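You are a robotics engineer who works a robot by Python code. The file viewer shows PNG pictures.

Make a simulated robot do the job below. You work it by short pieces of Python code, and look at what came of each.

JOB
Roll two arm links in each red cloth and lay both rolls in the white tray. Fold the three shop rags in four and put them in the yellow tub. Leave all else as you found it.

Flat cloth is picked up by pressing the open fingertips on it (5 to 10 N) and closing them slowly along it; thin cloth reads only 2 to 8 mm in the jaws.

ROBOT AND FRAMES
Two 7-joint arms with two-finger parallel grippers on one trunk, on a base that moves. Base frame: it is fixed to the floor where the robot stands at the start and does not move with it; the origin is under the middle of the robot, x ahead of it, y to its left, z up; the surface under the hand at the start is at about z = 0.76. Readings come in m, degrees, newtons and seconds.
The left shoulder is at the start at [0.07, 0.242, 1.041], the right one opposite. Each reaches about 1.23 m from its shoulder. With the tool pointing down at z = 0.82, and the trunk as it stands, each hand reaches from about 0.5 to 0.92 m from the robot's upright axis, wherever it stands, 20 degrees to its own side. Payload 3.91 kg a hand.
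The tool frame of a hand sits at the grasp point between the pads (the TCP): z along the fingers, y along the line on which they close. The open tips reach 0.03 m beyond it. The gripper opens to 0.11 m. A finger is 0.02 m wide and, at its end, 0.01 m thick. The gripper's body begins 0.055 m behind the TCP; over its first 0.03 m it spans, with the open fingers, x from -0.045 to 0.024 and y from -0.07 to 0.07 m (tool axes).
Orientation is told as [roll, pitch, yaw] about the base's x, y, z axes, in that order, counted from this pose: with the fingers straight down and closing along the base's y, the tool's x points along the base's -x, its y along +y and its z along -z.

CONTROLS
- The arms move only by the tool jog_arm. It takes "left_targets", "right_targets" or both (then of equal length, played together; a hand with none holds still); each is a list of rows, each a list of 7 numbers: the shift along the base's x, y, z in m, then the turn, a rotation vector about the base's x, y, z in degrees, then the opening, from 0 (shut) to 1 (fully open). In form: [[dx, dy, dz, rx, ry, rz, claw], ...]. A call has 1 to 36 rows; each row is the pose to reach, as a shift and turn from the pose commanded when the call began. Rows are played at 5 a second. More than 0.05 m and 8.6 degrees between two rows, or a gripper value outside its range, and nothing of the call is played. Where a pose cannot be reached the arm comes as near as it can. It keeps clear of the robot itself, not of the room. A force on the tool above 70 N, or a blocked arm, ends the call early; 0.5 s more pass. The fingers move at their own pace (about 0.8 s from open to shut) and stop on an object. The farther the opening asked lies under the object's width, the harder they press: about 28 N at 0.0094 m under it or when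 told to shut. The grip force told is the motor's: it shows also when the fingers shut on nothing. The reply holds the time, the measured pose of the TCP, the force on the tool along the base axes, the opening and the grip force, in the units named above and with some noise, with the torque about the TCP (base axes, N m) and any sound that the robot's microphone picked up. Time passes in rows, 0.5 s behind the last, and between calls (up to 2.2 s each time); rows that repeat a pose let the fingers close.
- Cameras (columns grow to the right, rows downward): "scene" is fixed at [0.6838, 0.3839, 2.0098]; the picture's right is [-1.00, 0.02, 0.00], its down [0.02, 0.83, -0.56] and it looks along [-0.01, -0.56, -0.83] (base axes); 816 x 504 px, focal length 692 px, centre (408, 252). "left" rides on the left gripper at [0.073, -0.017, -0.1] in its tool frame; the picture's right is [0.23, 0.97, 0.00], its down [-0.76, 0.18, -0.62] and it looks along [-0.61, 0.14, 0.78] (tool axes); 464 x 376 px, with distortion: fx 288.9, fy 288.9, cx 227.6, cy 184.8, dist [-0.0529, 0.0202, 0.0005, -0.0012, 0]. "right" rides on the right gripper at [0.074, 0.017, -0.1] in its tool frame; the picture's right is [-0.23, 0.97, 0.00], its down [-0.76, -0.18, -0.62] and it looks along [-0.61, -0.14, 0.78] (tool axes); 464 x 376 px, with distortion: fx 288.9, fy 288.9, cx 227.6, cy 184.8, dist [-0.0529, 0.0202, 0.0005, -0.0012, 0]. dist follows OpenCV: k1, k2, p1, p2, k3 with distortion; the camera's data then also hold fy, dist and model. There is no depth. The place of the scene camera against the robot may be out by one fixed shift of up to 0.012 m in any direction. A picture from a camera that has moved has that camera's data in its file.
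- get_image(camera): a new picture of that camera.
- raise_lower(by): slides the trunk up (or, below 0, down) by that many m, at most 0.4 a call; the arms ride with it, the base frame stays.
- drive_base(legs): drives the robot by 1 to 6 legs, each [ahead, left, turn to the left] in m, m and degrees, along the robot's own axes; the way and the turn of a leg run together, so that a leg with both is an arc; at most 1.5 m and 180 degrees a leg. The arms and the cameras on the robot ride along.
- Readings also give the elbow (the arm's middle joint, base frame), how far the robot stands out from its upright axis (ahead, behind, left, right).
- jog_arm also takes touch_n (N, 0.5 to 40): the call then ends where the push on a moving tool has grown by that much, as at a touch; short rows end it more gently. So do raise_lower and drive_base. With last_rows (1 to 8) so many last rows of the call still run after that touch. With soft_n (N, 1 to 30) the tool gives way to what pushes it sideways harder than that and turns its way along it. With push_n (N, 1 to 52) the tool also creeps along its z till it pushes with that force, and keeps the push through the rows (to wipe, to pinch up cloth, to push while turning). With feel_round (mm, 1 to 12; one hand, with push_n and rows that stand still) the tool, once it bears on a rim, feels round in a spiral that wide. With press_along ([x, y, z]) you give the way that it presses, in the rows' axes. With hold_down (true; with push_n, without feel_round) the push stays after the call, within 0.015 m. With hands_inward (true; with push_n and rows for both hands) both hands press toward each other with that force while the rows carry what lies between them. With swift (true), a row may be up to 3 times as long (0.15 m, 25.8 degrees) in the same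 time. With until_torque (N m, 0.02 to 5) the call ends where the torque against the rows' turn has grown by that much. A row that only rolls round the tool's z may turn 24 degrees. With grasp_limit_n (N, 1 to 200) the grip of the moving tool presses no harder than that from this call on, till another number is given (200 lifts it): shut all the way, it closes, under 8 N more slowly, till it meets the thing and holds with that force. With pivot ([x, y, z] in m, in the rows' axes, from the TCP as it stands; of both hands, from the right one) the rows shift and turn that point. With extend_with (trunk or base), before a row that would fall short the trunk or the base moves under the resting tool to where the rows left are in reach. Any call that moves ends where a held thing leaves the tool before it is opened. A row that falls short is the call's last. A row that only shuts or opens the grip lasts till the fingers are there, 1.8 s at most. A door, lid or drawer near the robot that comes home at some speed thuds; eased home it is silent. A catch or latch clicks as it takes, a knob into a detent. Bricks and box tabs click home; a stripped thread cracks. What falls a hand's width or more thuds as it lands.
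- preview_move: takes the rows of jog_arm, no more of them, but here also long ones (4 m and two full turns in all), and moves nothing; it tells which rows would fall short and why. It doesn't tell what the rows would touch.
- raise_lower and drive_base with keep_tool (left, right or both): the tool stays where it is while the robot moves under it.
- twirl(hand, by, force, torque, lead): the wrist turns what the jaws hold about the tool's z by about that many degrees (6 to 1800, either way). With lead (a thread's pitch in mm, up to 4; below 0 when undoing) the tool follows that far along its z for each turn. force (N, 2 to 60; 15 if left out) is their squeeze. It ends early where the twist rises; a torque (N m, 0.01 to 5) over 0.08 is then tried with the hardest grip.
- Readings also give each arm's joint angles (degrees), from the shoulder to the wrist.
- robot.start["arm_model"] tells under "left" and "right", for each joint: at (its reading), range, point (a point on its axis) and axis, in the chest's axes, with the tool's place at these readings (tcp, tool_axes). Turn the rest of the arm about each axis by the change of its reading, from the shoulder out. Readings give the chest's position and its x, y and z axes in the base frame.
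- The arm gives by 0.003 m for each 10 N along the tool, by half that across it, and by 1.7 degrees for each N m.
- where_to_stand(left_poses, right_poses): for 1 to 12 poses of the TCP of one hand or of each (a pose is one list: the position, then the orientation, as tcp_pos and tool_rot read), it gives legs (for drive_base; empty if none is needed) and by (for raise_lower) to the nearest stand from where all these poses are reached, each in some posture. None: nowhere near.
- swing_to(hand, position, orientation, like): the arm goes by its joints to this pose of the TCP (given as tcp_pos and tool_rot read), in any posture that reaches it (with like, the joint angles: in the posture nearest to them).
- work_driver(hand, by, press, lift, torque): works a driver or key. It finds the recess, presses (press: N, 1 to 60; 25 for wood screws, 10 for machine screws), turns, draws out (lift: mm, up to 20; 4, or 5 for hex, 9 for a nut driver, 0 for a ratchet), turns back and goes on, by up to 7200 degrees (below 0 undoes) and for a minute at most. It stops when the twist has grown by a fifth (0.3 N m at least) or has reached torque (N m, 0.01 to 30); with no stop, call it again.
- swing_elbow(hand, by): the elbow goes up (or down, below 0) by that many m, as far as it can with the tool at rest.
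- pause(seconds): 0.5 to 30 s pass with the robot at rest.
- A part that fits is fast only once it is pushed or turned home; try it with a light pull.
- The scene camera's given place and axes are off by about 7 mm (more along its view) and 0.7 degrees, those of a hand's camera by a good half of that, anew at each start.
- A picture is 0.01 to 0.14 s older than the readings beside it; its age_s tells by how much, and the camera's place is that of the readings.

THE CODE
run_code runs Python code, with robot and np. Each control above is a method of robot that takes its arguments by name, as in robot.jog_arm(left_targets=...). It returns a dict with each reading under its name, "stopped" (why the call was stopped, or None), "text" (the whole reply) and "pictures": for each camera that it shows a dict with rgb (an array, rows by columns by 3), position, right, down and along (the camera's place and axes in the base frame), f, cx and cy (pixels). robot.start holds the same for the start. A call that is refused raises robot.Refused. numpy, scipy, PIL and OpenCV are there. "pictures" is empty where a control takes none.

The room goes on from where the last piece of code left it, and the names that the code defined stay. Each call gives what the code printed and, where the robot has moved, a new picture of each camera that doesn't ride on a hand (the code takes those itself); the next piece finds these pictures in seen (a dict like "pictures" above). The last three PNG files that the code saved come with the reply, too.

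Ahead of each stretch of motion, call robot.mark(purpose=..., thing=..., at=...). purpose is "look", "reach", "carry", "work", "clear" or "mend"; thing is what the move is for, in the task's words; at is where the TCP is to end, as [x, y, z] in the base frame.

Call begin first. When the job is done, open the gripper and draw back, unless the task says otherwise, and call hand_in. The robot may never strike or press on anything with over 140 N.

Request:
begin()

```text
The code runs in /workdir/runs/start0.
time: 0.0
left_tcp_pos: [0.7313, -0.0745, 0.9727]
left_tool_rot: [0.0, 0.1, 0.3]
left_force: [0.0, 0.0, 0.0]
left_torque: [0.0, 0.0, 0.0]
left_grip_width: 0.1099
left_gripper_force: 0.0
left_joint angles: [95.7, 21.3, -83.0, 98.8, -83.7, 97.9, -101.5]
left_elbow: [0.584, 0.404, 1.096]
right_tcp_pos: [0.2459, -0.7692, 0.9065]
right_tool_rot: [-0.1, -0.1, -0.1]
right_force: [0.0, 0.0, 0.0]
right_torque: [0.0, 0.0, 0.0]
right_grip_width: 0.1099
right_gripper_force: 0.1
right_joint angles: [95.6, 13.8, 84.5, 124.3, 83.8, 90.7, 41.7]
right_elbow: [0.584, -0.407, 1.094]
trunk travel left (down, up): [-0.486, 0.454]
robot x, y, heading: [0.0002, 0.0013, 0.2]
stands out: [0.78, 0.27, 0.48, 0.84]
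chest position: [0.0101, -0.0028, 1.0398]
chest axes: [[1.0, 0.0001, -0.0097], [-0.0001, 1.0, 0.0027], [0.0097, -0.0027, 0.9999]]
at 0 s; pictures: scene
```

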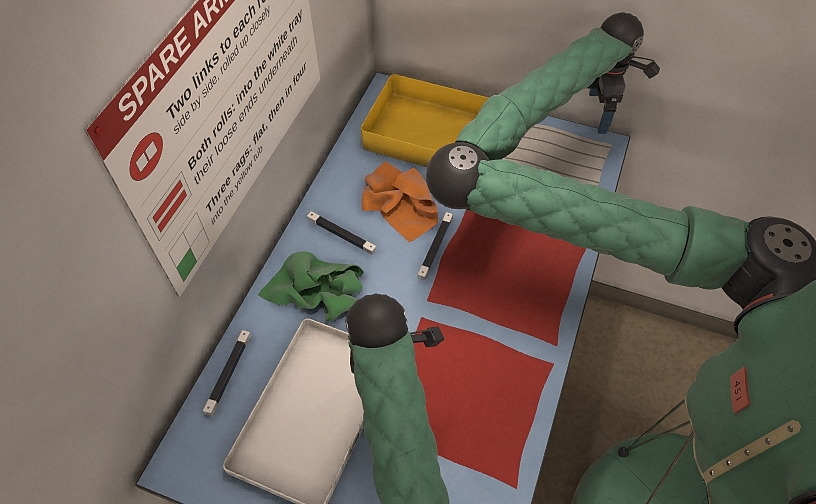

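```python
from PIL import Image
import json
print(robot.start.keys())
for k,v in robot.start.items():
    if k not in ('pictures',): print(k, v)
s=robot.start['pictures']['scene']
print({k:v for k,v in s.items() if k!='rgb'})
Image.fromarray(s['rgb']).resize((1632,1008),Image.LANCZOS).save('scene.png')
for c in ('left','right'):
    r=robot.get_image(camera=c)
    p=r['pictures'][c]
    print({k:v for k,v in p.items() if k!='rgb'})
    Image.fromarray(p['rgb']).resize((928,752),Image.LANCZOS).save(c+'.png')
```

```text
dict_keys(['stopped', 'text', 'time', 'left_tcp_pos', 'left_tool_rot', 'left_force', 'left_torque', 'left_grip_width', 'left_gripper_force', 'left_joint angles', 'left_elbow', 'right_tcp_pos', 'right_tool_rot', 'right_force', 'right_torque', 'right_grip_width', 'right_gripper_force', 'right_joint angles', 'right_elbow', 'trunk travel left (down, up)', 'robot x, y, heading', 'stands out', 'chest position', 'chest axes', 'pictures', 'arm_model'])
stopped None
text time: 0.0
left_tcp_pos: [0.7313, -0.0745, 0.9727]
left_tool_rot: [0.0, 0.1, 0.3]
left_force: [0.0, 0.0, 0.0]
left_torque: [0.0, 0.0, 0.0]
left_grip_width: 0.1099
left_gripper_force: 0.0
left_joint angles: [95.7, 21.3, -83.0, 98.8, -83.7, 97.9, -101.5]
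left_elbow: [0.584, 0.404, 1.096]
right_tcp_pos: [0.2459, -0.7692, 0.9065]
right_tool_rot: [-0.1, -0.1, -0.1]
right_force: [0.0, 0.0, 0.0]
right_torque: [0.0, 0.0, 0.0]
right_grip_width: 0.1099
right_gripper_force: 0.1
right_joint angles: [95.6, 13.8, 84.5, 124.3, 83.8, 90.7, 41.7]
right_elbow: [0.584, -0.407, 1.094]
trunk travel left (down, up): [-0.486, 0.454]
robot x, y, heading: [0.0002, 0.0013, 0.2]
stands out: [0.78, 0.27, 0.48, 0.84]
chest position: [0.0101, -0.0028, 1.0398]
chest axes: [[1.0, 0.0001, -0.0097], [-0.0001, 1.0, 0.0027], [0.0097, -0.0027, 0.9999]]
time 0.0
left_tcp_pos [0.7313, -0.0745, 0.9727]
left_tool_rot [0.0, 0.1, 0.3]
left_force [0.0, 0.0, 0.0]
left_torque [0.0, 0.0, 0.0]
left_grip_width 0.1099
left_gripper_force 0.0
left_joint angles [95.7, 21.3, -83.0, 98.8, -83.7, 97.9, -101.5]
left_elbow [0.584, 0.404, 1.096]
right_tcp_pos [0.2459, -0.7692, 0.9065]
right_tool_rot [-0.1, -0.1, -0.1]
right_force [0.0, 0.0, 0.0]
right_torque [0.0, 0.0, 0.0]
right_grip_width 0.1099
right_gripper_force 0.1
right_joint angles [95.6, 13.8, 84.5, 124.3, 83.8, 90.7, 41.7]
right_elbow [0.584, -0.407, 1.094]
trunk travel left (down, up) [-0.486, 0.454]
robot x, y, heading [0.0002, 0.0013, 0.2]
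stands out [0.78, 0.27, 0.48, 0.84]
chest position [0.0101, -0.0028, 1.0398]
chest axes [[1.0, 0.0001, -0.0097], [-0.0001, 1.0, 0.0027], [0.0097, -0.0027, 0.9999]]
arm_model {'left': {'at': [95.67, 21.27, -83.02, 98.79, -83.72, 97.87, -101.45], 'range': [[-66.0, 170.0], [-23.0, 147.0], [-147.0, 147.0], [2.0, 144.0], [-164.0, 164.0], [-115.0, 115.0], [-172.0, 172.0]], 'point': [[0.0599, 0.1587, 0.0009], [0.0599, 0.2453, 0.0007], [0.2102, 0.3042, 0.0169], [0.5737, 0.4073, 0.0608], [0.6415, 0.2606, 0.0886], [0.7091, -0.0684, 0.1379], [0.71, -0.0687, 0.0829]], 'axis': [[0.0, -1.0, 0.0027], [-0.1084, 0.0027, 0.9941], [-0.9264, -0.3631, -0.1001], [0.1515, -0.1159, -0.9816], [-0.1992, 0.9691, -0.1452], [0.9789, 0.2036, 0.0156], [-0.0169, 0.005, 0.9998]], 'slides': [False, False, False, False, False, False, False], 'tcp': [0.7123, -0.0694, -0.0521], 'tool_axes': [[-0.9998, -0.0051, -0.0169], [-0.005, 1.0, -0.005], [0.0169, -0.005, -0.9998]]}, 'right': {'at': [95.58, 13.76, 84.54, 124.35, 83.78, 90.67, 41.68], 'range': [[-66.0, 170.0], [-23.0, 147.0], [-147.0, 147.0], [2.0, 144.0], [-164.0, 164.0], [-115.0, 115.0], [-172.0, 172.0]], 'point': [[0.0599, -0.1531, 0.0017], [0.0599, -0.2397, 0.002], [0.2166, -0.2783, 0.0189], [0.5731, -0.4041, 0.0611], [0.4781, -0.5377, 0.0659], [0.2243, -0.7631, 0.066], [0.2254, -0.7635, 0.011]], 'axis': [[0.0, -1.0, 0.0027], [0.1068, -0.0027, -0.9943], [0.9657, -0.2376, 0.1044], [0.0838, -0.095, -0.9919], [-0.7477, -0.6641, 0.0004], [0.6639, -0.7476, 0.0184], [0.0207, -0.0063, -0.9998]], 'slides': [False, False, False, False, False, False, False], 'tcp': [0.2282, -0.7643, -0.1239], 'tool_axes': [[-0.9998, 0.001, -0.0207], [0.0012, 1.0, -0.0062], [0.0207, -0.0063, -0.9998]]}}
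{'position': array([0.6838, 0.3839, 2.0098]), 'right': array([-0.9997,  0.0243,  0.    ]), 'down': array([ 0.0202,  0.8297, -0.5578]), 'along': array([-0.0136, -0.5577, -0.8299]), 'f': 692.4, 'cx': 408.0, 'cy': 252.0, 'age_s': 0.054}
{'position': array([ 0.6586, -0.0927,  1.0723]), 'right': array([-0.2338,  0.9722,  0.0013]), 'down': array([0.7612, 0.1821, 0.6224]), 'along': array([ 0.605 ,  0.1466, -0.7827]), 'f': 288.9, 'cx': 227.6, 'cy': 184.8, 'fy': 288.9, 'dist': array([-0.0529,  0.0202,  0.0005, -0.0012,  0.    ]), 'model': 'radial', 'age_s': 0.024}
{'position': array([ 0.1717, -0.7513,  1.0061]), 'right': array([2.266e-01, 9.740e-01, 5.000e-04]), 'down': array([ 0.7601, -0.1772,  0.6253]), 'along': array([ 0.6091, -0.1413, -0.7804]), 'f': 288.9, 'cx': 227.6, 'cy': 184.8, 'fy': 288.9, 'dist': array([-0.0529,  0.0202,  0.0005, -0.0012,  0.    ]), 'model': 'radial', 'age_s': 0.028}
at 0 s; pictures: scene.png, left.png, right.png
```

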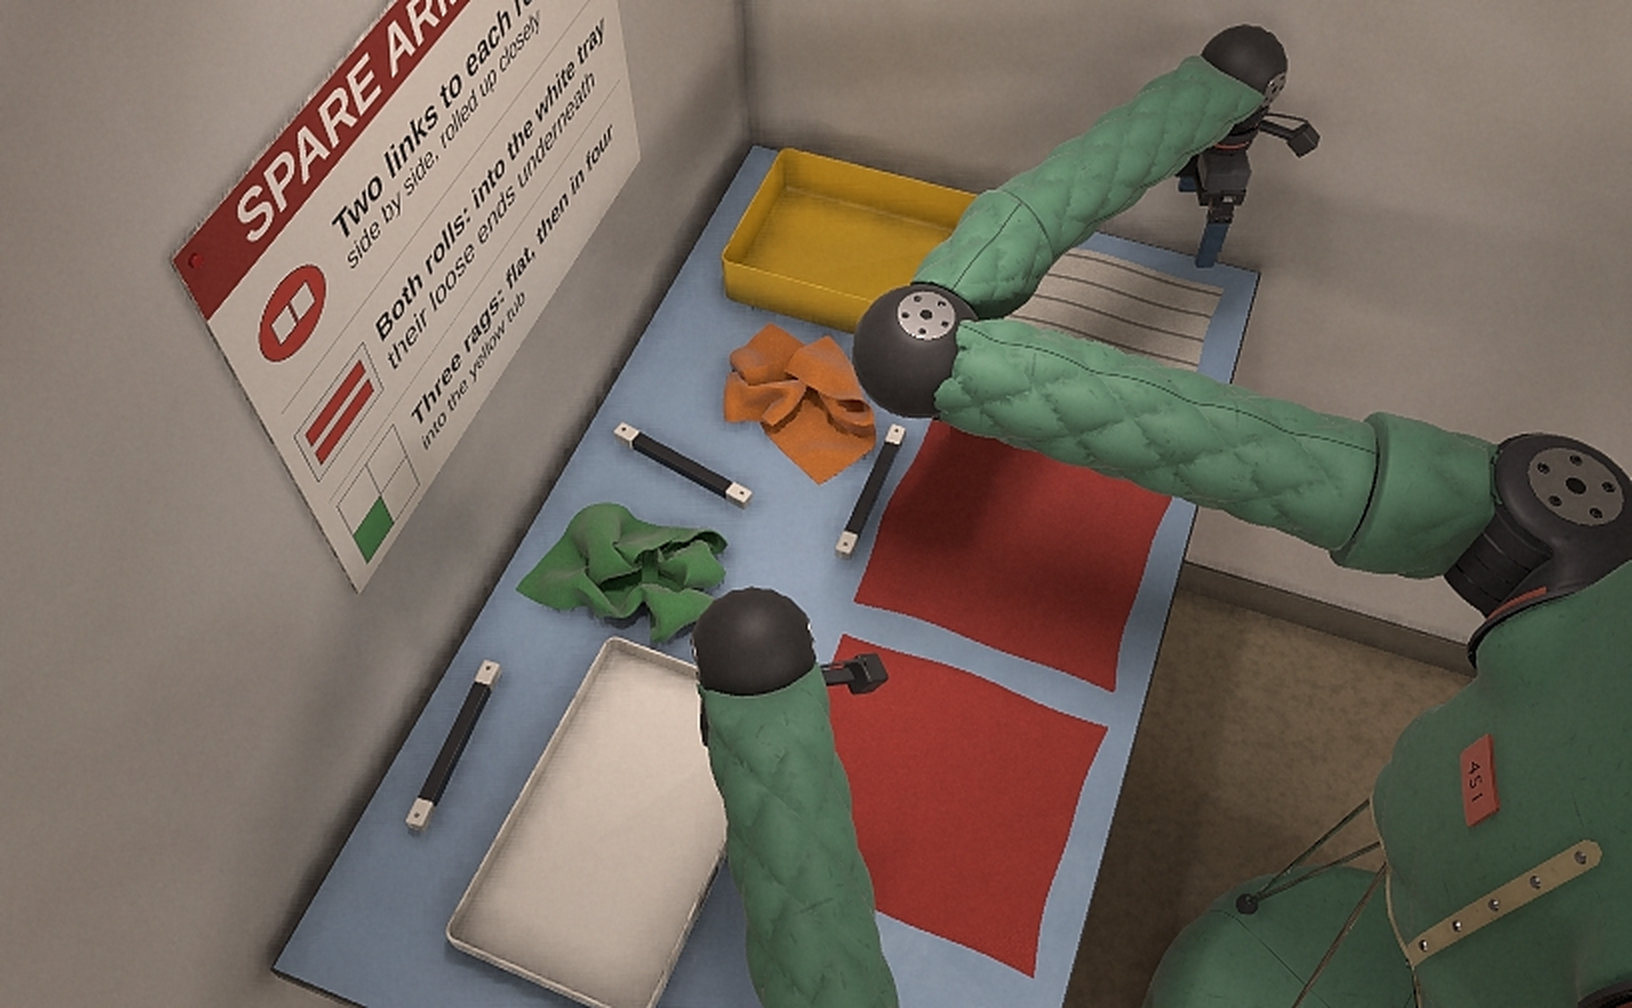

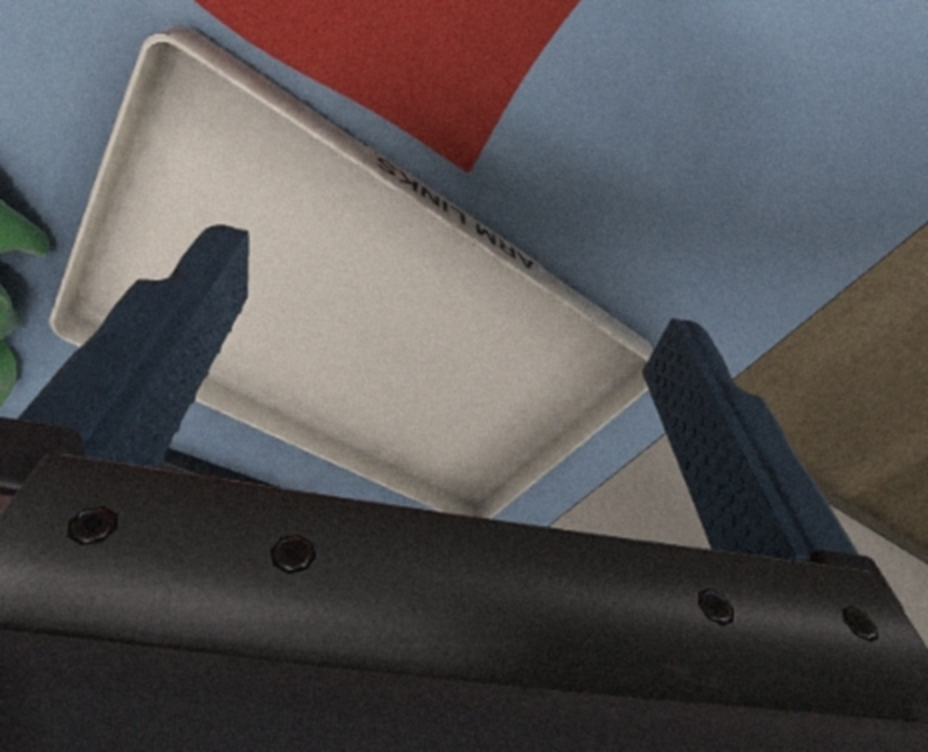

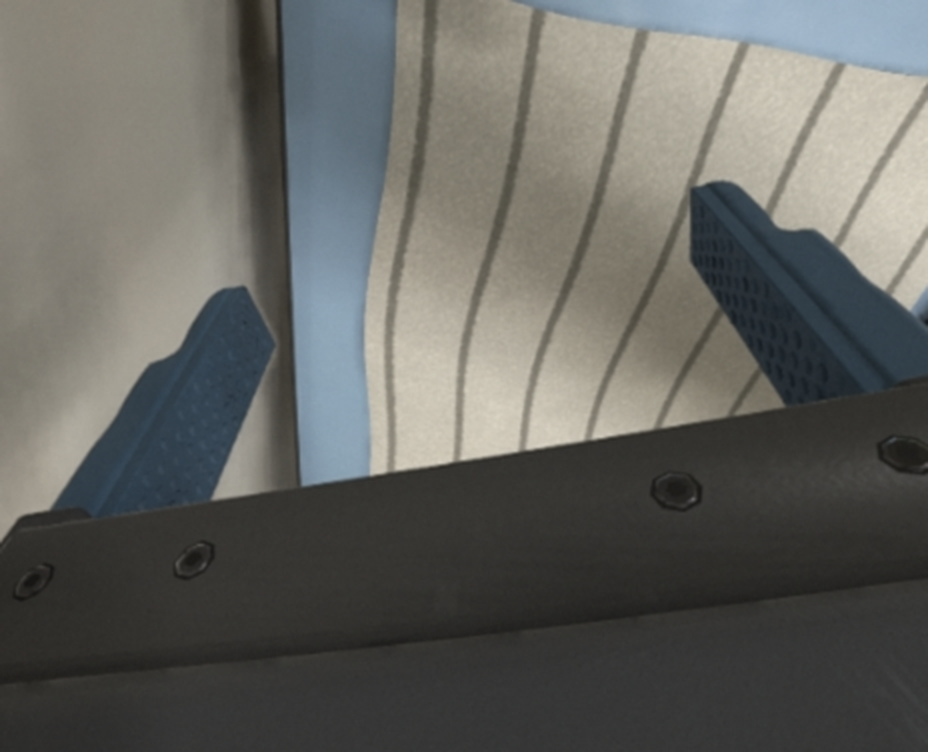

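```python
import cv2
from PIL import ImageDraw
from scipy.spatial.transform import Rotation as Rot
TZ=0.76
def proj(p,P):
    P=np.asarray(P,float); d=P-np.array(p['position'])
    x=d@np.array(p['right']); y=d@np.array(p['down']); z=d@np.array(p['along'])
    z=np.where(z<1e-3,1e-3,z)
    x=x/z;y=y/z
    if 'dist' in p and p.get('dist') is not None:
        k1,k2,p1,p2,k3=p['dist']; r2=x*x+y*y
        rad=1+k1*r2+k2*r2*r2+k3*r2**3
        x,y=x*rad+2*p1*x*y+p2*(r2+2*x*x), y*rad+p1*(r2+2*y*y)+2*p2*x*y
    return np.stack([p['cx']+p['f']*x,p['cy']+p.get('fy',p['f'])*y],-1)
def ray(p,u,v):
    if 'dist' in p and p.get('dist') is not None:
        K=np.array([[p['f'],0,p['cx']],[0,p.get('fy',p['f']),p['cy']],[0,0,1]])
        x,y=cv2.undistortPoints(np.array([[[u,v]]],float),K,np.array(p['dist']))[0,0]
    else:
        x=(u-p['cx'])/p['f'];y=(v-p['cy'])/p['f']
    d=x*np.array(p['right'])+y*np.array(p['down'])+np.array(p['along'])
    return d/np.linalg.norm(d)
def bp(p,u,v,z=None):
    if z is None: z=TZ
    d=ray(p,u,v); o=np.array(p['position'])
    return o+d*(z-o[2])/d[2]
def ortho(p,x0,x1,y0,y1,z=None,res=0.001,grid=0.05,name=None):
    # picture: up=+x, left=+y
    if z is None: z=TZ
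    xs=np.arange(x1,x0,-res); ys=np.arange(y1,y0,-res)
    X,Y=np.meshgrid(xs,ys,indexing='ij')
    uv=proj(p,np.stack([X,Y,np.full_like(X,z)],-1)).astype(np.float32)
    im=cv2.remap(p['rgb'],uv[...,0],uv[...,1],cv2.INTER_CUBIC)
    I=Image.fromarray(im); D=ImageDraw.Draw(I,'RGBA')
    if grid:
        for x in np.arange(np.ceil(x0/grid)*grid,x1,grid):
            r=(x1-x)/res; D.line([(0,r),(len(ys),r)],fill=(255,255,255,60)); D.text((2,r-11),'%.2f'%x,fill=(255,255,0,255))
        for y in np.arange(np.ceil(y0/grid)*grid,y1,grid):
            c=(y1-y)/res; D.line([(c,0),(c,len(xs))],fill=(255,255,255,60)); D.text((c+2,2),'%.2f'%y,fill=(255,255,0,255))
    if name: I.save(name)
    return I
S0=robot.start['pictures']['scene']
ortho(S0,0.1,1.25,-1.2,0.3,name='o.png')
for n,uv in dict(t1=(136,484),t2=(376,72),t3=(629,135),t4=(532,503)).items(): print(n,bp(S0,*uv))
Image.fromarray(S0['rgb'][0:310,70:340]).resize((1080,1240),Image.LANCZOS).save('poster.png')
```

```text
t1 [1.15811309 0.02837899 0.76      ]
t2 [ 0.73371033 -1.02944897  0.76      ]
t3 [ 0.11279807 -0.78859949  0.76      ]
t4 [0.45940309 0.07805036 0.76      ]
at 0 s; pictures: o.png, poster.png
```

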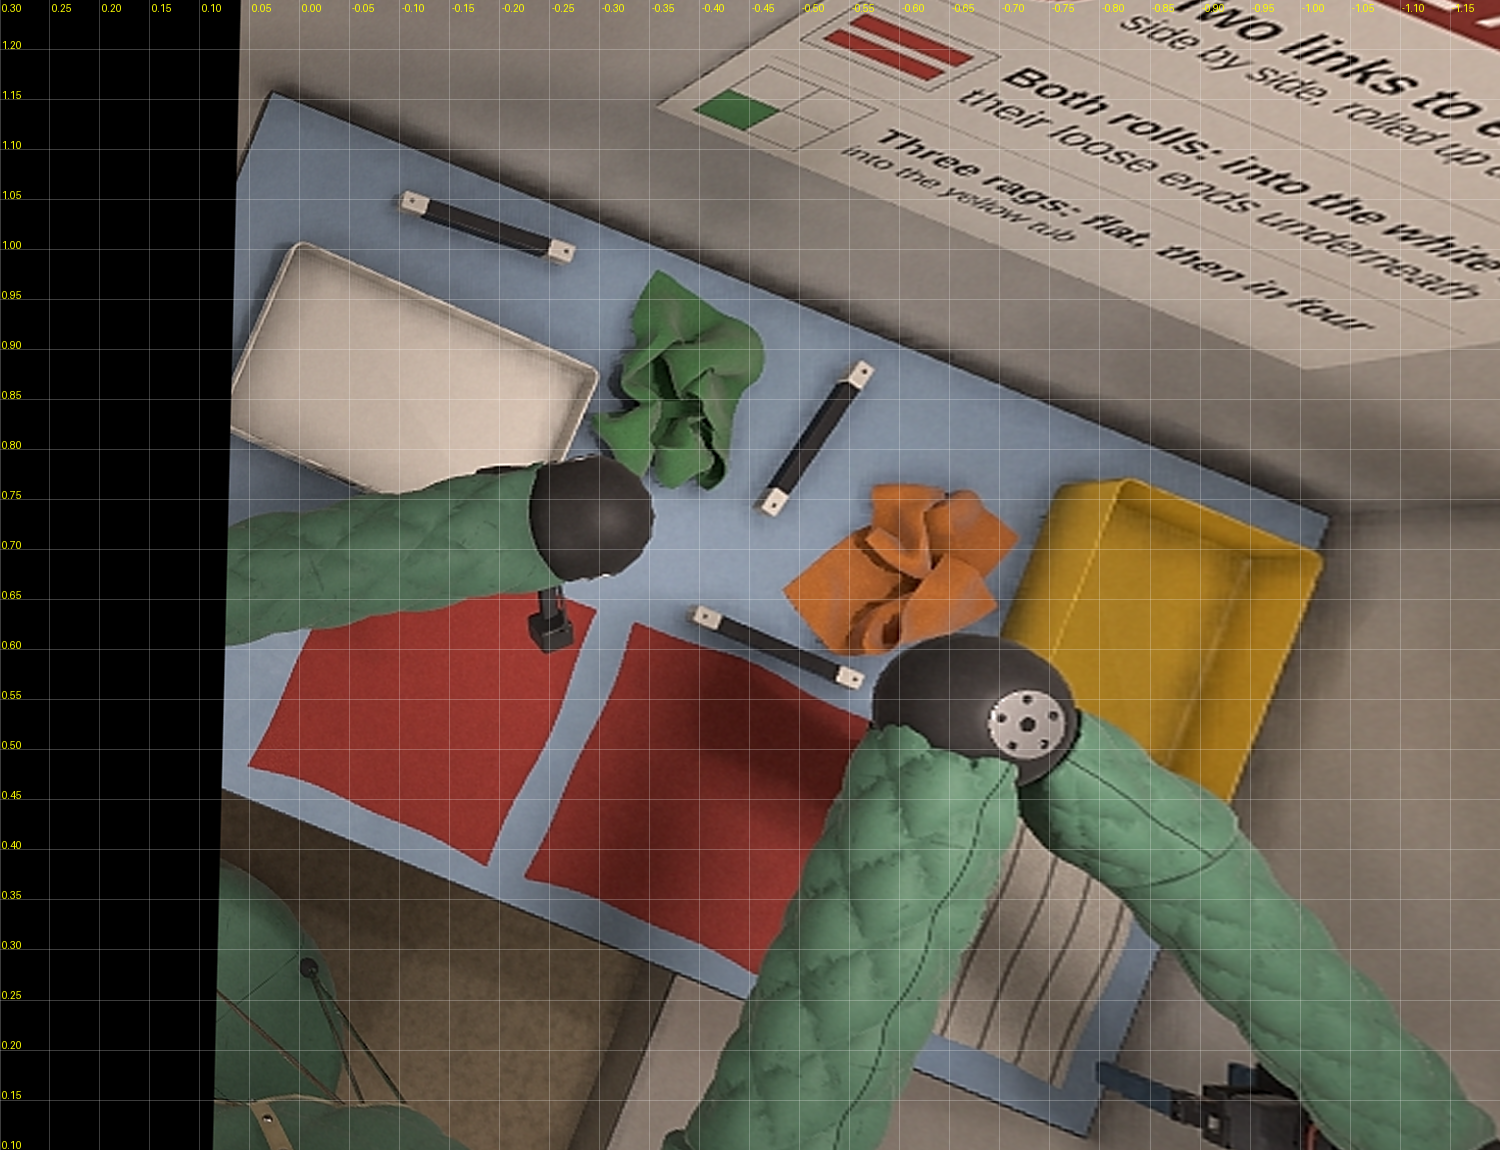

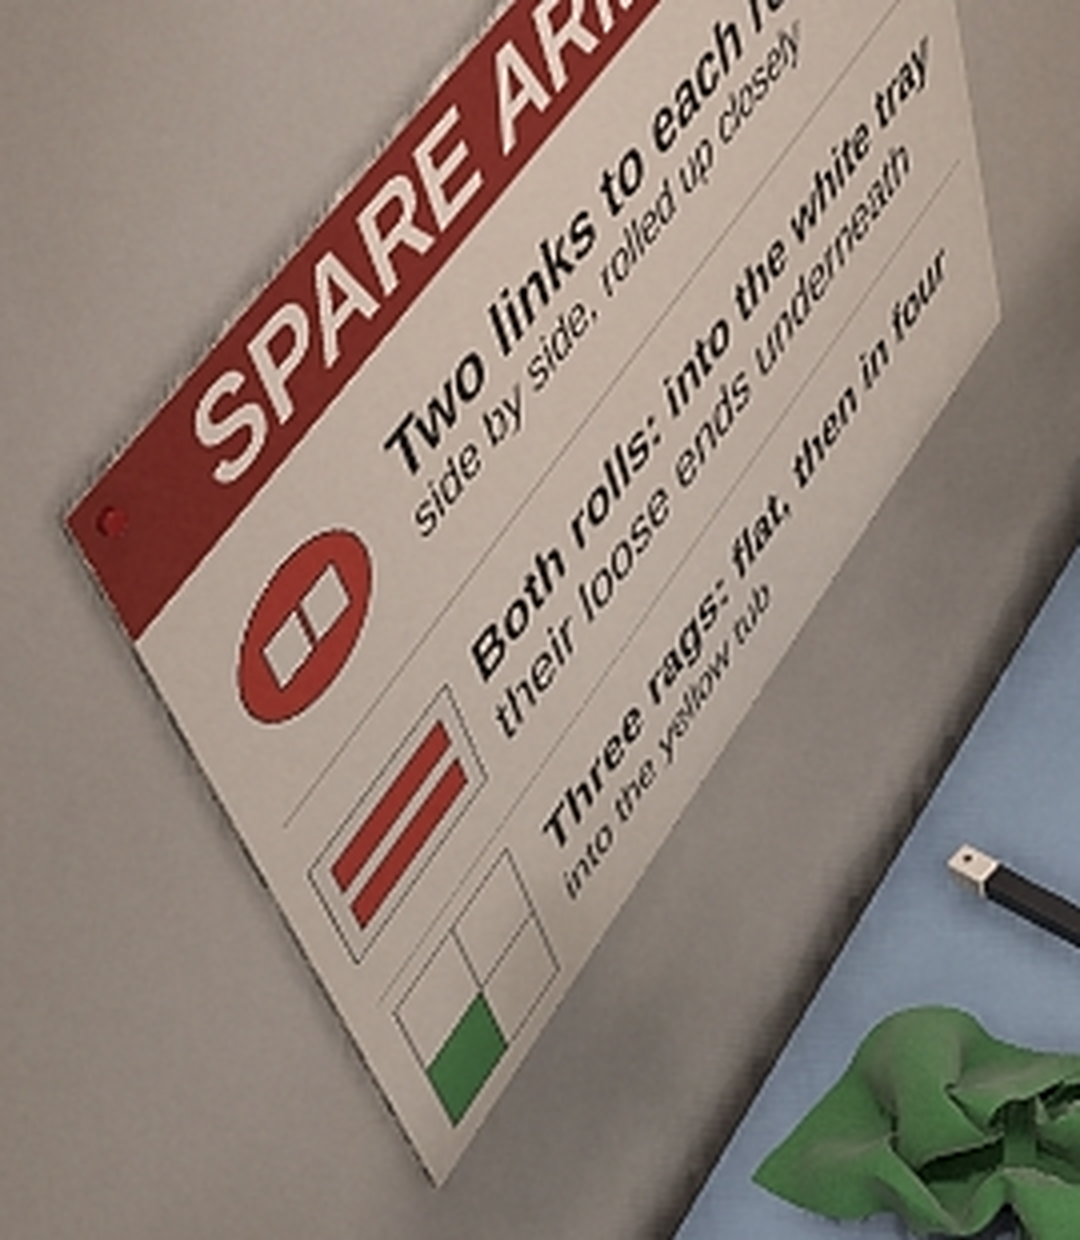

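```python
TH=np.radians(-21.85)
RT=np.array([[np.cos(TH),-np.sin(TH),0],[np.sin(TH),np.cos(TH),0],[0,0,1]])
def T2B(P): return np.asarray(P,float)@RT.T
def B2T(P): return np.asarray(P,float)@RT
def bpt(p,u,v,z=None): return B2T(bp(p,u,v,z))
def orthoT(p,a0,a1,b0,b1,z=None,res=0.001,grid=0.05,name=None,gain=1.0):
    if z is None: z=TZ
    xs=np.arange(a1,a0,-res); ys=np.arange(b1,b0,-res)
    X,Y=np.meshgrid(xs,ys,indexing='ij')
    P=T2B(np.stack([X,Y,np.full_like(X,z)],-1))
    uv=proj(p,P).astype(np.float32)
    d=P-np.array(p['position']); c=(d@np.array(p['along']))/np.linalg.norm(d,axis=-1)
    uv[c<0.55]=-100
    im=cv2.remap(p['rgb'],uv[...,0],uv[...,1],cv2.INTER_CUBIC)
    im=np.clip(im.astype(float)*gain,0,255).astype(np.uint8)
    I=Image.fromarray(im); D=ImageDraw.Draw(I,'RGBA')
    if grid:
        for x in np.arange(np.ceil(a0/grid)*grid,a1,grid):
            r=(a1-x)/res; D.line([(0,r),(len(ys),r)],fill=(255,255,255,60)); D.text((2,r-11),'%.2f'%x,fill=(255,255,0,255))
        for y in np.arange(np.ceil(b0/grid)*grid,b1,grid):
            c=(b1-y)/res; D.line([(c,0),(c,len(xs))],fill=(255,255,255,60)); D.text((c+2,2),'%.2f'%y,fill=(255,255,0,255))
    if name: I.save(name)
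    return I
L0=robot.get_image(camera='left')['pictures']['left']; R0=robot.get_image(camera='right')['pictures']['right']
orthoT(S0,0.3,1.15,-0.8,0.55,name='o.png')
orthoT(L0,0.55,1.15,-0.1,0.55,name='l.png')
orthoT(R0,0.35,0.8,-0.8,-0.3,name='r.png',res=0.0005)
print(B2T(robot.start['left_tcp_pos']),B2T(robot.start['right_tcp_pos']),B2T(S0['position']))
```

```text
[0.70649168 0.20302571 0.9727    ] [ 0.51451417 -0.62242319  0.9065    ] [0.49179765 0.61081644 2.0098    ]
at 0 s; pictures: o.png, l.png, r.png
```

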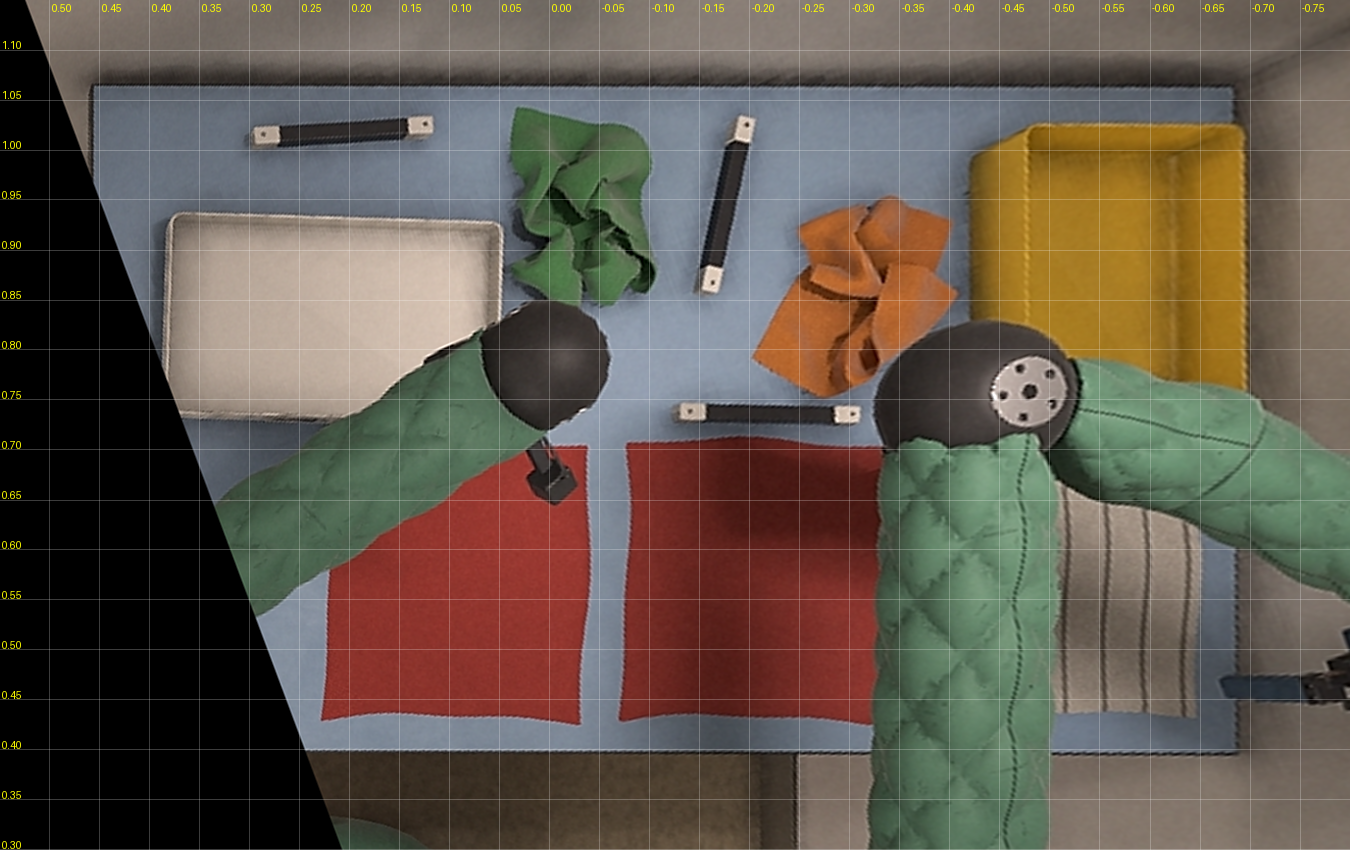

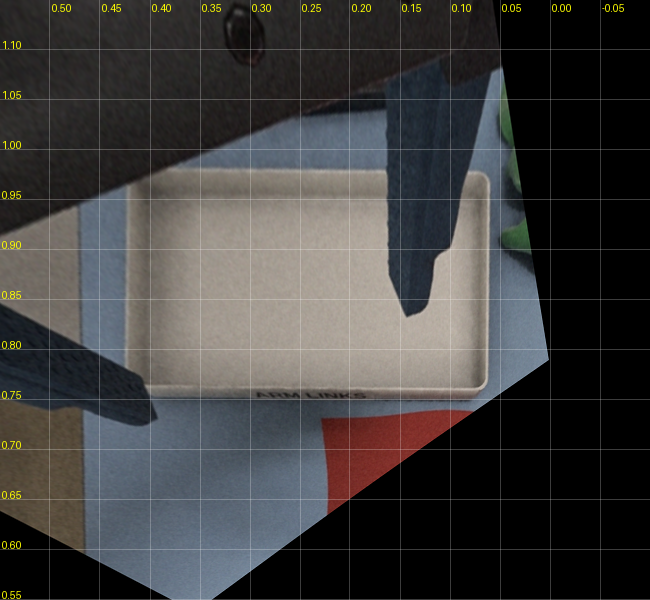

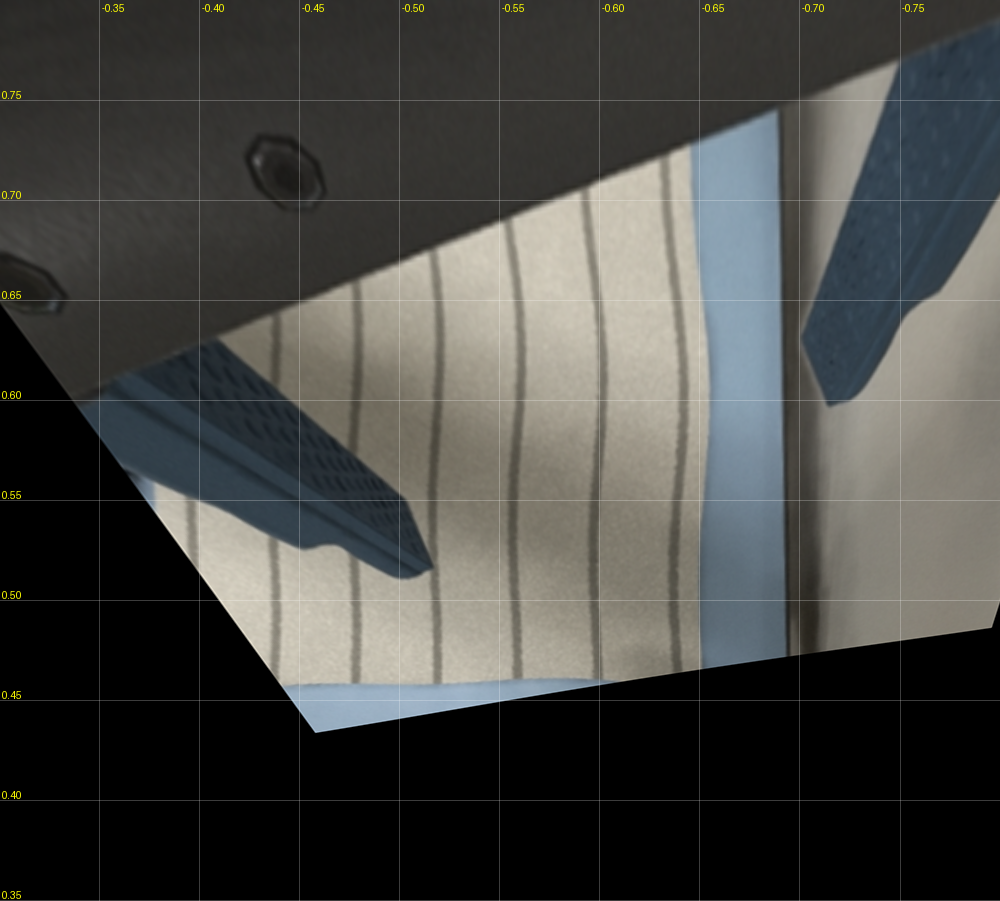

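```python
from scipy.optimize import least_squares
AM=robot.start['arm_model']
def fk(hand,q,chest=None):
    m=AM[hand]; R=np.eye(3); t=np.zeros(3); pts=[]
    for i in range(7):
        p=np.array(m['point'][i]); ax=np.array(m['axis'][i]); ax=ax/np.linalg.norm(ax)
        pts.append(R@p+t)
        Ri=Rot.from_rotvec(ax*np.radians(q[i]-m['at'][i])).as_matrix()
        t=R@(p-Ri@p)+t; R=R@Ri
    tcp=R@np.array(m['tcp'])+t; Rt=R@np.array(m['tool_axes']).T
    pts=np.array(pts)
    if chest is not None:
        c,A=chest; return A@tcp+c, A@Rt, pts@A.T+c
    return tcp,Rt,pts
def chest_of(r): return np.array(r['chest position']), np.array(r['chest axes']).T
ch=chest_of(robot.start)
for h in ('left','right'):
    p,R,pts=fk(h,robot.start[h+'_joint angles'],ch)
    print(h,p.round(4),R.round(3),pts.round(3),sep='\n')
    print(proj(S0,pts).round(1), proj(S0,p))
I=Image.fromarray(S0['rgb']).resize((1632,1008),Image.LANCZOS); D=ImageDraw.Draw(I)
for h in ('left','right'):
    p,R,pts=fk(h,robot.start[h+'_joint angles'],ch); p=np.array(robot.start[h+'_tcp_pos'])
    for P in list(pts)+[p+R@np.array([0,s*0.06,0.03]) for s in (1,-1)]:
        u,v=(proj(S0,P)+0.5)*2; D.ellipse([u-3,v-3,u+3,v+3],fill=(255,0,255))
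I.save('scene.png')
Image.fromarray(S0['rgb'][0:150,560:680]).resize((960,1200),Image.LANCZOS).save('z.png')
```

```text
left
[ 0.7219 -0.0716  0.9811]
[[-1.    -0.005  0.007]
 [-0.005  1.    -0.002]
 [-0.007 -0.002 -1.   ]]
[[ 0.07   0.156  1.041]
 [ 0.07   0.243  1.041]
 [ 0.22   0.301  1.056]
 [ 0.584  0.405  1.096]
 [ 0.652  0.258  1.123]
 [ 0.721 -0.071  1.171]
 [ 0.721 -0.071  1.116]]
[[856.  501.8]
 [881.9 571.1]
 [786.3 624.8]
 [500.6 737.8]
 [432.4 586.3]
 [373.2 318.4]
 [374.5 336.6]] [377.2402339  374.94719905]
right
[ 0.2372 -0.7672  0.912 ]
[[-1.     0.001  0.012]
 [ 0.001  1.    -0.004]
 [-0.012 -0.004 -1.   ]]
[[ 0.07  -0.156  1.041]
 [ 0.07  -0.242  1.041]
 [ 0.227 -0.281  1.056]
 [ 0.584 -0.407  1.094]
 [ 0.489 -0.541  1.1  ]
 [ 0.235 -0.766  1.102]
 [ 0.236 -0.767  1.047]]
[[781.3 302. ]
 [764.5 257.1]
 [669.  234.8]
 [454.6 166.8]
 [501.8 108.6]
 [615.9  26.1]
 [609.   47.8]] [593.84737579  95.7681745 ]
at 0 s; pictures: scene.png, z.png
```

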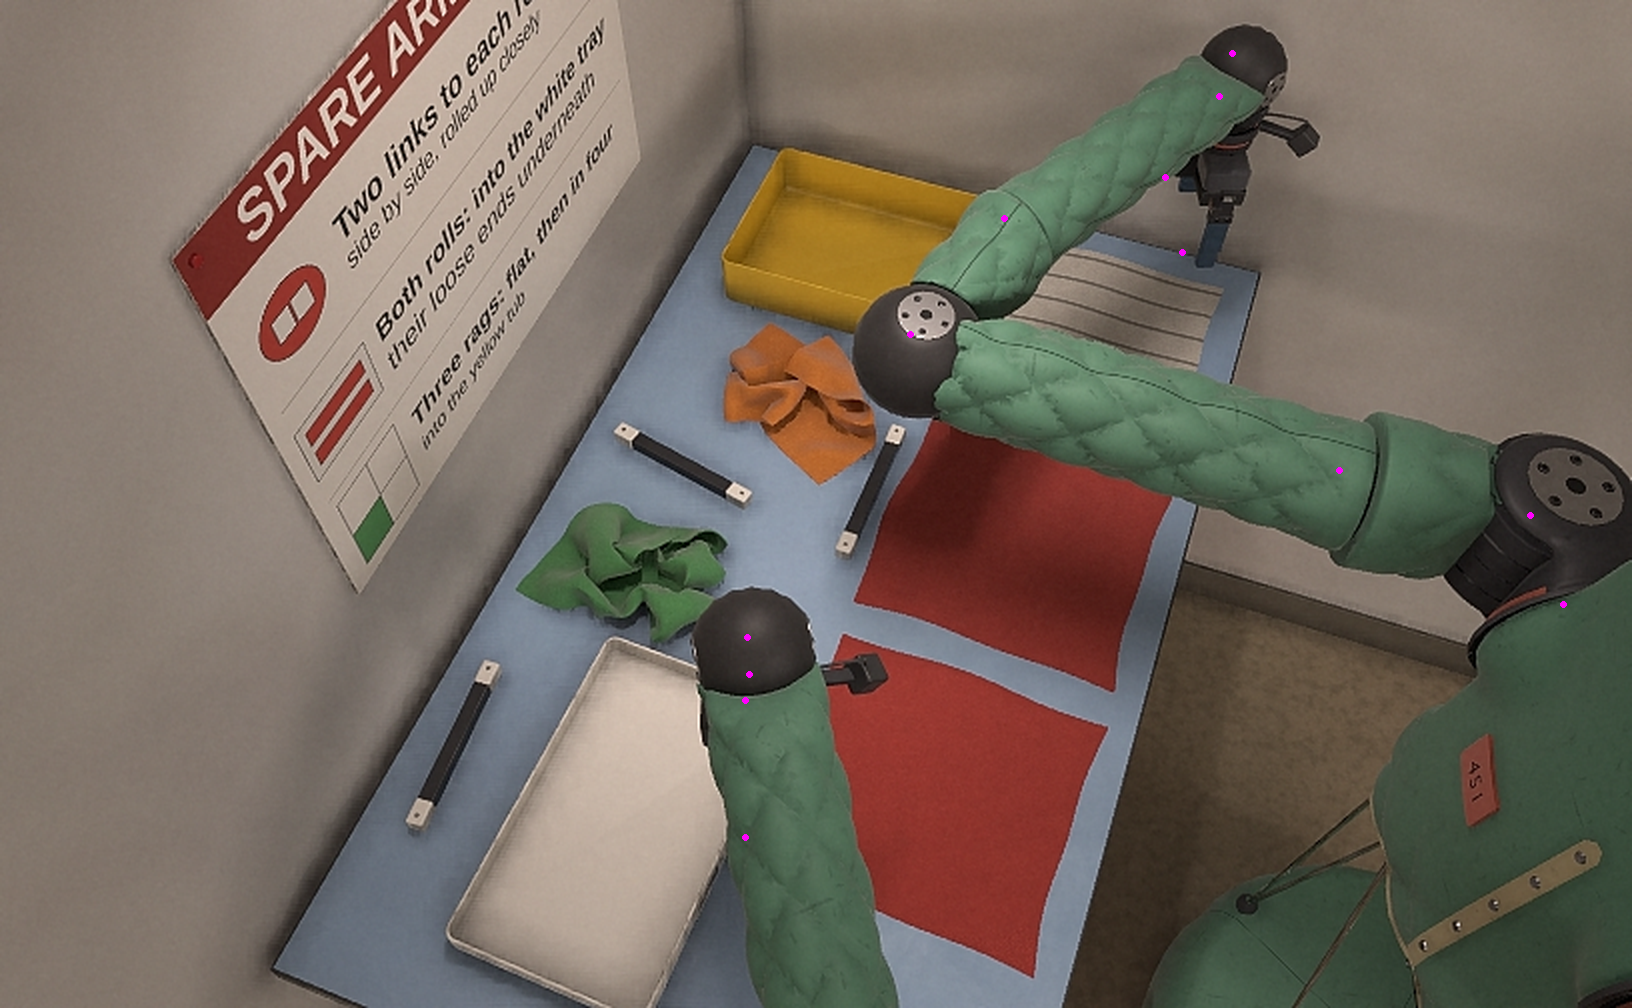

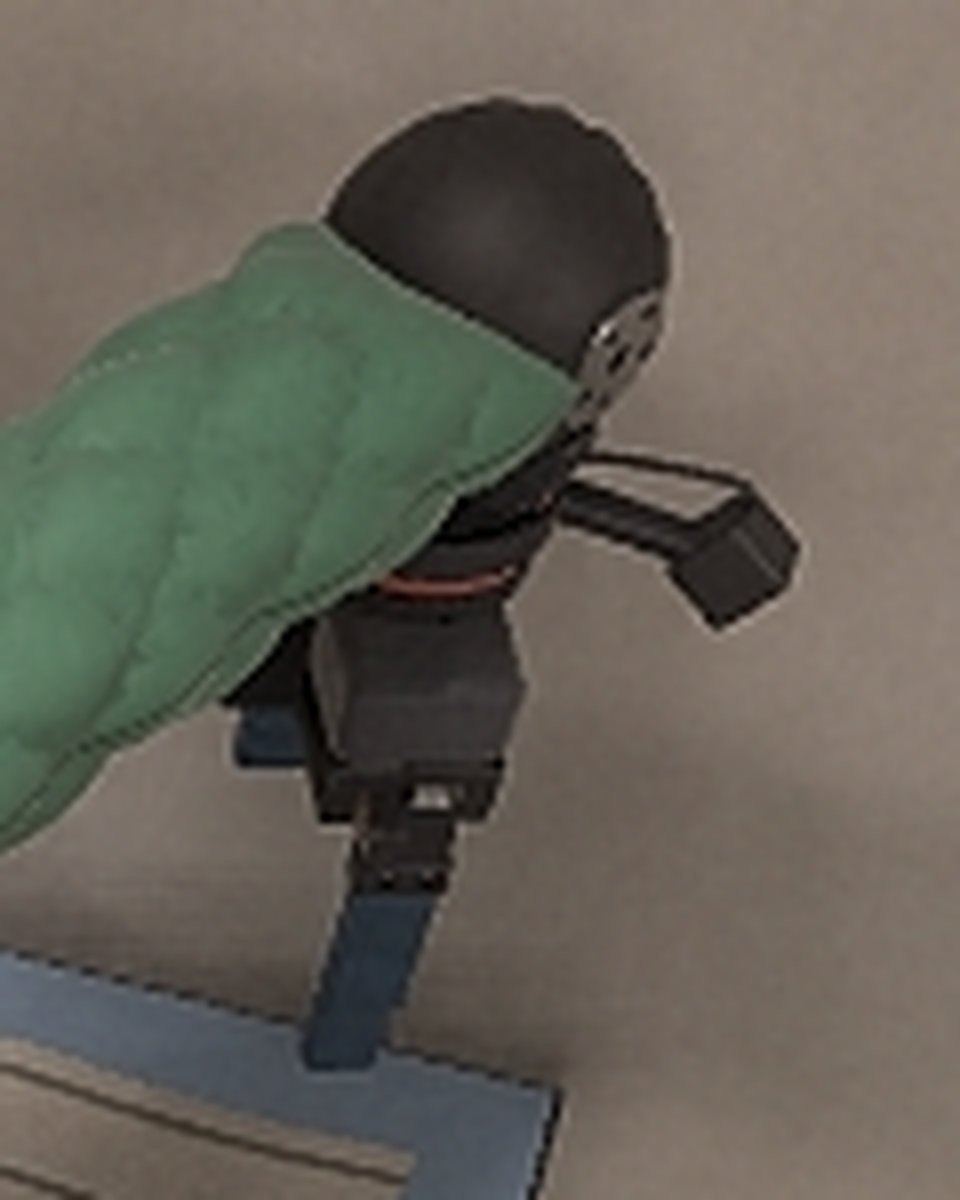

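```python
R_DOWN=np.array([[-1,0,0],[0,1,0],[0,0,-1.]])
def rpy2R(rpy): return Rot.from_euler('xyz',rpy,degrees=True).as_matrix()@R_DOWN
def R2rpy(R): return Rot.from_matrix(R@R_DOWN.T).as_euler('xyz',degrees=True)
def ik(hand,p,R,sw,chest,q0=None):
    # sw: swivel in degrees, 0 elbow down, 90 elbow out
    lim=np.array(AM[hand]['range']); sg=1 if hand=='left' else -1
    def f(q):
        t,Rt,pts=fk(hand,q,chest)
        s,e,w=pts[1],pts[3],pts[5]; n=(w-s)/np.linalg.norm(w-s)
        d=np.array([0,0,-1.]); d-=n*(d@n); d/=np.linalg.norm(d); o=np.cross(n,d)*sg
        a=np.arctan2((e-s)@o,(e-s)@d)
        return np.r_[t-p,0.2*Rot.from_matrix(Rt@R.T).as_rotvec(),0.1*(a-np.radians(sw))]
    if q0 is None: q0=[50,25,-45,95,-60,70,-60]
    r=least_squares(f,q0,bounds=(lim[:,0],lim[:,1]),x_scale=50)
    return r.x,np.linalg.norm(r.fun),fk(hand,r.x,chest)[2][3]
np.set_printoptions(precision=3,suppress=True,linewidth=160)
for dz in (0.0,0.2,0.35):
  chT=(np.array([0.02,0.06-0.003,1.035+dz]),np.eye(3))
  for hand,p,yaw in (('right',[0.47,-0.29,0.79],90),('right',[0.70,0.02,0.79],90),('right',[0.9,-0.53,0.85],0),('left',[0.47,-0.11,0.79],-90),('left',[1.0,0.22,0.79],-90),('left',[0.47,0.18,0.79],-90)):
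    for sw in (30,55,80):
        q,e,el=ik(hand,np.array(p),rpy2R([0,0,yaw]),sw,chT)
        print(dz,hand,p,sw,q.round(0),'err %.3f'%e,el)
```

```text
0.0 right [0.47, -0.29, 0.79] 30 [  38.   63.  -39.  144.  -98.  115. -172.] err 0.134 [ 0.27  -0.652  0.844]
0.0 right [0.47, -0.29, 0.79] 55 [  45.   64.  -49.  144.  -99.  115. -172.] err 0.116 [ 0.284 -0.658  0.875]
0.0 right [0.47, -0.29, 0.79] 80 [ 102.   69. -115.  144. -103.   89. -172.] err 0.103 [ 0.303 -0.676  1.071]
0.0 right [0.7, 0.02, 0.79] 30 [  60.   27.  -60.  113. -109.  115. -172.] err 0.101 [ 0.521 -0.397  0.805]
0.0 right [0.7, 0.02, 0.79] 55 [  71.   31.  -74.  114. -105.  104. -172.] err 0.082 [ 0.538 -0.433  0.891]
0.0 right [0.7, 0.02, 0.79] 80 [  86.   33.  -93.  115. -101.   88. -172.] err 0.067 [ 0.551 -0.449  1.009]
0.0 right [0.9, -0.53, 0.85] 30 [  54.   42.  -21.   73. -131.  115. -172.] err 0.025 [ 0.436 -0.534  0.829]
0.0 right [0.9, -0.53, 0.85] 55 [  61.   48.  -38.   71. -119.  110. -171.] err 0.000 [ 0.426 -0.57   0.883]
0.0 right [0.9, -0.53, 0.85] 80 [  80.   56.  -73.   71.  -98.   96. -166.] err 0.000 [ 0.408 -0.612  0.992]
0.0 left [0.47, -0.11, 0.79] 30 [  53.    8.  -67.  123. -114.  115. -169.] err 0.043 [0.525 0.342 0.728]
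0.0 left [0.47, -0.11, 0.79] 55 [  59.    8.  -72.  122. -110.  115. -165.] err 0.006 [0.553 0.341 0.774]
0.0 left [0.47, -0.11, 0.79] 80 [  78.   11.  -87.  122.  -99.   97. -160.] err 0.000 [0.607 0.369 0.929]
0.0 left [1.0, 0.22, 0.79] 30 [  81.   32.  -85.   86. -117.   80. -172.] err 0.201 [0.553 0.558 0.967]
0.0 left [1.0, 0.22, 0.79] 55 [  91.   32. -102.   87. -114.   69. -172.] err 0.182 [0.556 0.561 1.041]
0.0 left [1.0, 0.22, 0.79] 80 [ 102.   30. -119.   88. -110.   57. -172.] err 0.164 [0.558 0.543 1.12 ]
0.0 left [0.47, 0.18, 0.79] 30 [  48.   40.  -55.  142. -104.  115. -172.] err 0.062 [0.422 0.624 0.764]
0.0 left [0.47, 0.18, 0.79] 55 [  53.   41.  -60.  142. -103.  115. -172.] err 0.030 [0.44  0.629 0.795]
0.0 left [0.47, 0.18, 0.79] 80 [  75.   47.  -83.  142. -100.   97. -172.] err 0.015 [0.466 0.67  0.938]
0.2 right [0.47, -0.29, 0.79] 30 [  51.   67.  -87.  138. -134.   88. -172.] err 0.149 [ 0.27  -0.668  1.09 ]
0.2 right [0.47, -0.29, 0.79] 55 [  74.   68. -114.  138. -134.   77. -172.] err 0.118 [ 0.301 -0.672  1.163]
0.2 right [0.47, -0.29, 0.79] 80 [  95.   64. -138.  138. -133.   66. -172.] err 0.087 [ 0.336 -0.66   1.238]
0.2 right [0.7, 0.02, 0.79] 30 [  58.   31.  -81.  109. -125.   92. -172.] err 0.116 [ 0.497 -0.428  0.992]
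0.2 right [0.7, 0.02, 0.79] 55 [  69.   32.  -94.  109. -120.   83. -172.] err 0.089 [ 0.527 -0.436  1.064]
0.2 right [0.7, 0.02, 0.79] 80 [  80.   30. -109.  109. -115.   72. -172.] err 0.066 [ 0.557 -0.425  1.151]
0.2 right [0.9, -0.53, 0.85] 30 [  43.   38.  -20.   68. -138.  103. -172.] err 0.033 [ 0.402 -0.507  0.945]
0.2 right [0.9, -0.53, 0.85] 55 [  48.   45.  -36.   67. -124.   97. -172.] err 0.008 [ 0.399 -0.551  0.999]
0.2 right [0.9, -0.53, 0.85] 80 [  63.   52.  -66.   66. -105.   85. -169.] err 0.000 [ 0.406 -0.591  1.091]
0.2 left [0.47, -0.11, 0.79] 30 [  41.   10.  -77.  115. -134.  111. -172.] err 0.041 [0.444 0.363 0.839]
0.2 left [0.47, -0.11, 0.79] 55 [  50.   12.  -84.  115. -127.  103. -172.] err 0.008 [0.494 0.381 0.894]
0.2 left [0.47, -0.11, 0.79] 80 [  67.   12. -100.  115. -116.   86. -164.] err 0.000 [0.575 0.377 1.028]
0.2 left [1.0, 0.22, 0.79] 30 [  75.   30.  -98.   80. -130.   62. -172.] err 0.197 [0.55  0.539 1.105]
0.2 left [1.0, 0.22, 0.79] 55 [  83.   29. -111.   80. -125.   54. -172.] err 0.173 [0.566 0.53  1.163]
0.2 left [1.0, 0.22, 0.79] 80 [  90.   25. -125.   80. -120.   44. -172.] err 0.152 [0.582 0.507 1.222]
0.2 left [0.47, 0.18, 0.79] 30 [  41.   42.  -75.  134. -130.  105. -172.] err 0.085 [0.372 0.635 0.923]
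0.2 left [0.47, 0.18, 0.79] 55 [  53.   45.  -88.  135. -127.   95. -172.] err 0.054 [0.411 0.655 0.992]
0.2 left [0.47, 0.18, 0.79] 80 [  68.   45. -104.  134. -123.   83. -172.] err 0.025 [0.455 0.66  1.077]
0.35 right [0.47, -0.29, 0.79] 30 [  44.   63.  -95.  126. -149.   76. -172.] err 0.151 [ 0.274 -0.646  1.183]
0.35 right [0.47, -0.29, 0.79] 55 [  58.   63. -111.  126. -147.   68. -172.] err 0.117 [ 0.311 -0.648  1.232]
0.35 right [0.47, -0.29, 0.79] 80 [  73.   61. -128.  125. -144.   60. -172.] err 0.084 [ 0.352 -0.64   1.282]
0.35 right [0.7, 0.02, 0.79] 30 [  54.   29.  -91.   99. -136.   78. -172.] err 0.122 [ 0.482 -0.412  1.104]
0.35 right [0.7, 0.02, 0.79] 55 [  63.   28. -102.   99. -130.   71. -172.] err 0.093 [ 0.518 -0.41   1.161]
0.35 right [0.7, 0.02, 0.79] 80 [  73.   26. -115.   99. -124.   62. -172.] err 0.066 [ 0.554 -0.391  1.228]
0.35 right [0.9, -0.53, 0.85] 30 [  38.   35.  -23.   60. -142.   90. -172.] err 0.043 [ 0.39  -0.48   1.056]
0.35 right [0.9, -0.53, 0.85] 55 [  44.   41.  -40.   58. -128.   84. -172.] err 0.020 [ 0.396 -0.52   1.104]
0.35 right [0.9, -0.53, 0.85] 80 [  55.   46.  -65.   56. -109.   76. -172.] err 0.004 [ 0.416 -0.551  1.173]
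0.35 left [0.47, -0.11, 0.79] 30 [  39.   13.  -87.  105. -142.   95. -172.] err 0.052 [0.423 0.383 0.974]
0.35 left [0.47, -0.11, 0.79] 55 [  47.   13.  -95.  105. -135.   89. -172.] err 0.020 [0.473 0.386 1.022]
0.35 left [0.47, -0.11, 0.79] 80 [  60.   11. -108.  104. -125.   77. -168.] err 0.000 [0.542 0.368 1.11 ]
0.35 left [1.0, 0.22, 0.79] 30 [  66.   25. -101.   69. -140.   51. -172.] err 0.195 [0.54  0.5   1.177]
0.35 left [1.0, 0.22, 0.79] 55 [  73.   24. -113.   69. -134.   44. -172.] err 0.170 [0.562 0.491 1.224]
0.35 left [1.0, 0.22, 0.79] 80 [  79.   21. -126.   69. -127.   37. -172.] err 0.148 [0.583 0.47  1.272]
0.35 left [0.47, 0.18, 0.79] 30 [  40.   42.  -89.  123. -144.   89. -172.] err 0.094 [0.358 0.633 1.058]
0.35 left [0.47, 0.18, 0.79] 55 [  49.   42.  -99.  123. -140.   81. -172.] err 0.061 [0.401 0.639 1.107]
0.35 left [0.47, 0.18, 0.79] 80 [  61.   41. -111.  122. -135.   73. -172.] err 0.030 [0.448 0.634 1.166]
at 0 s; pictures: none, as the robot has not moved
```

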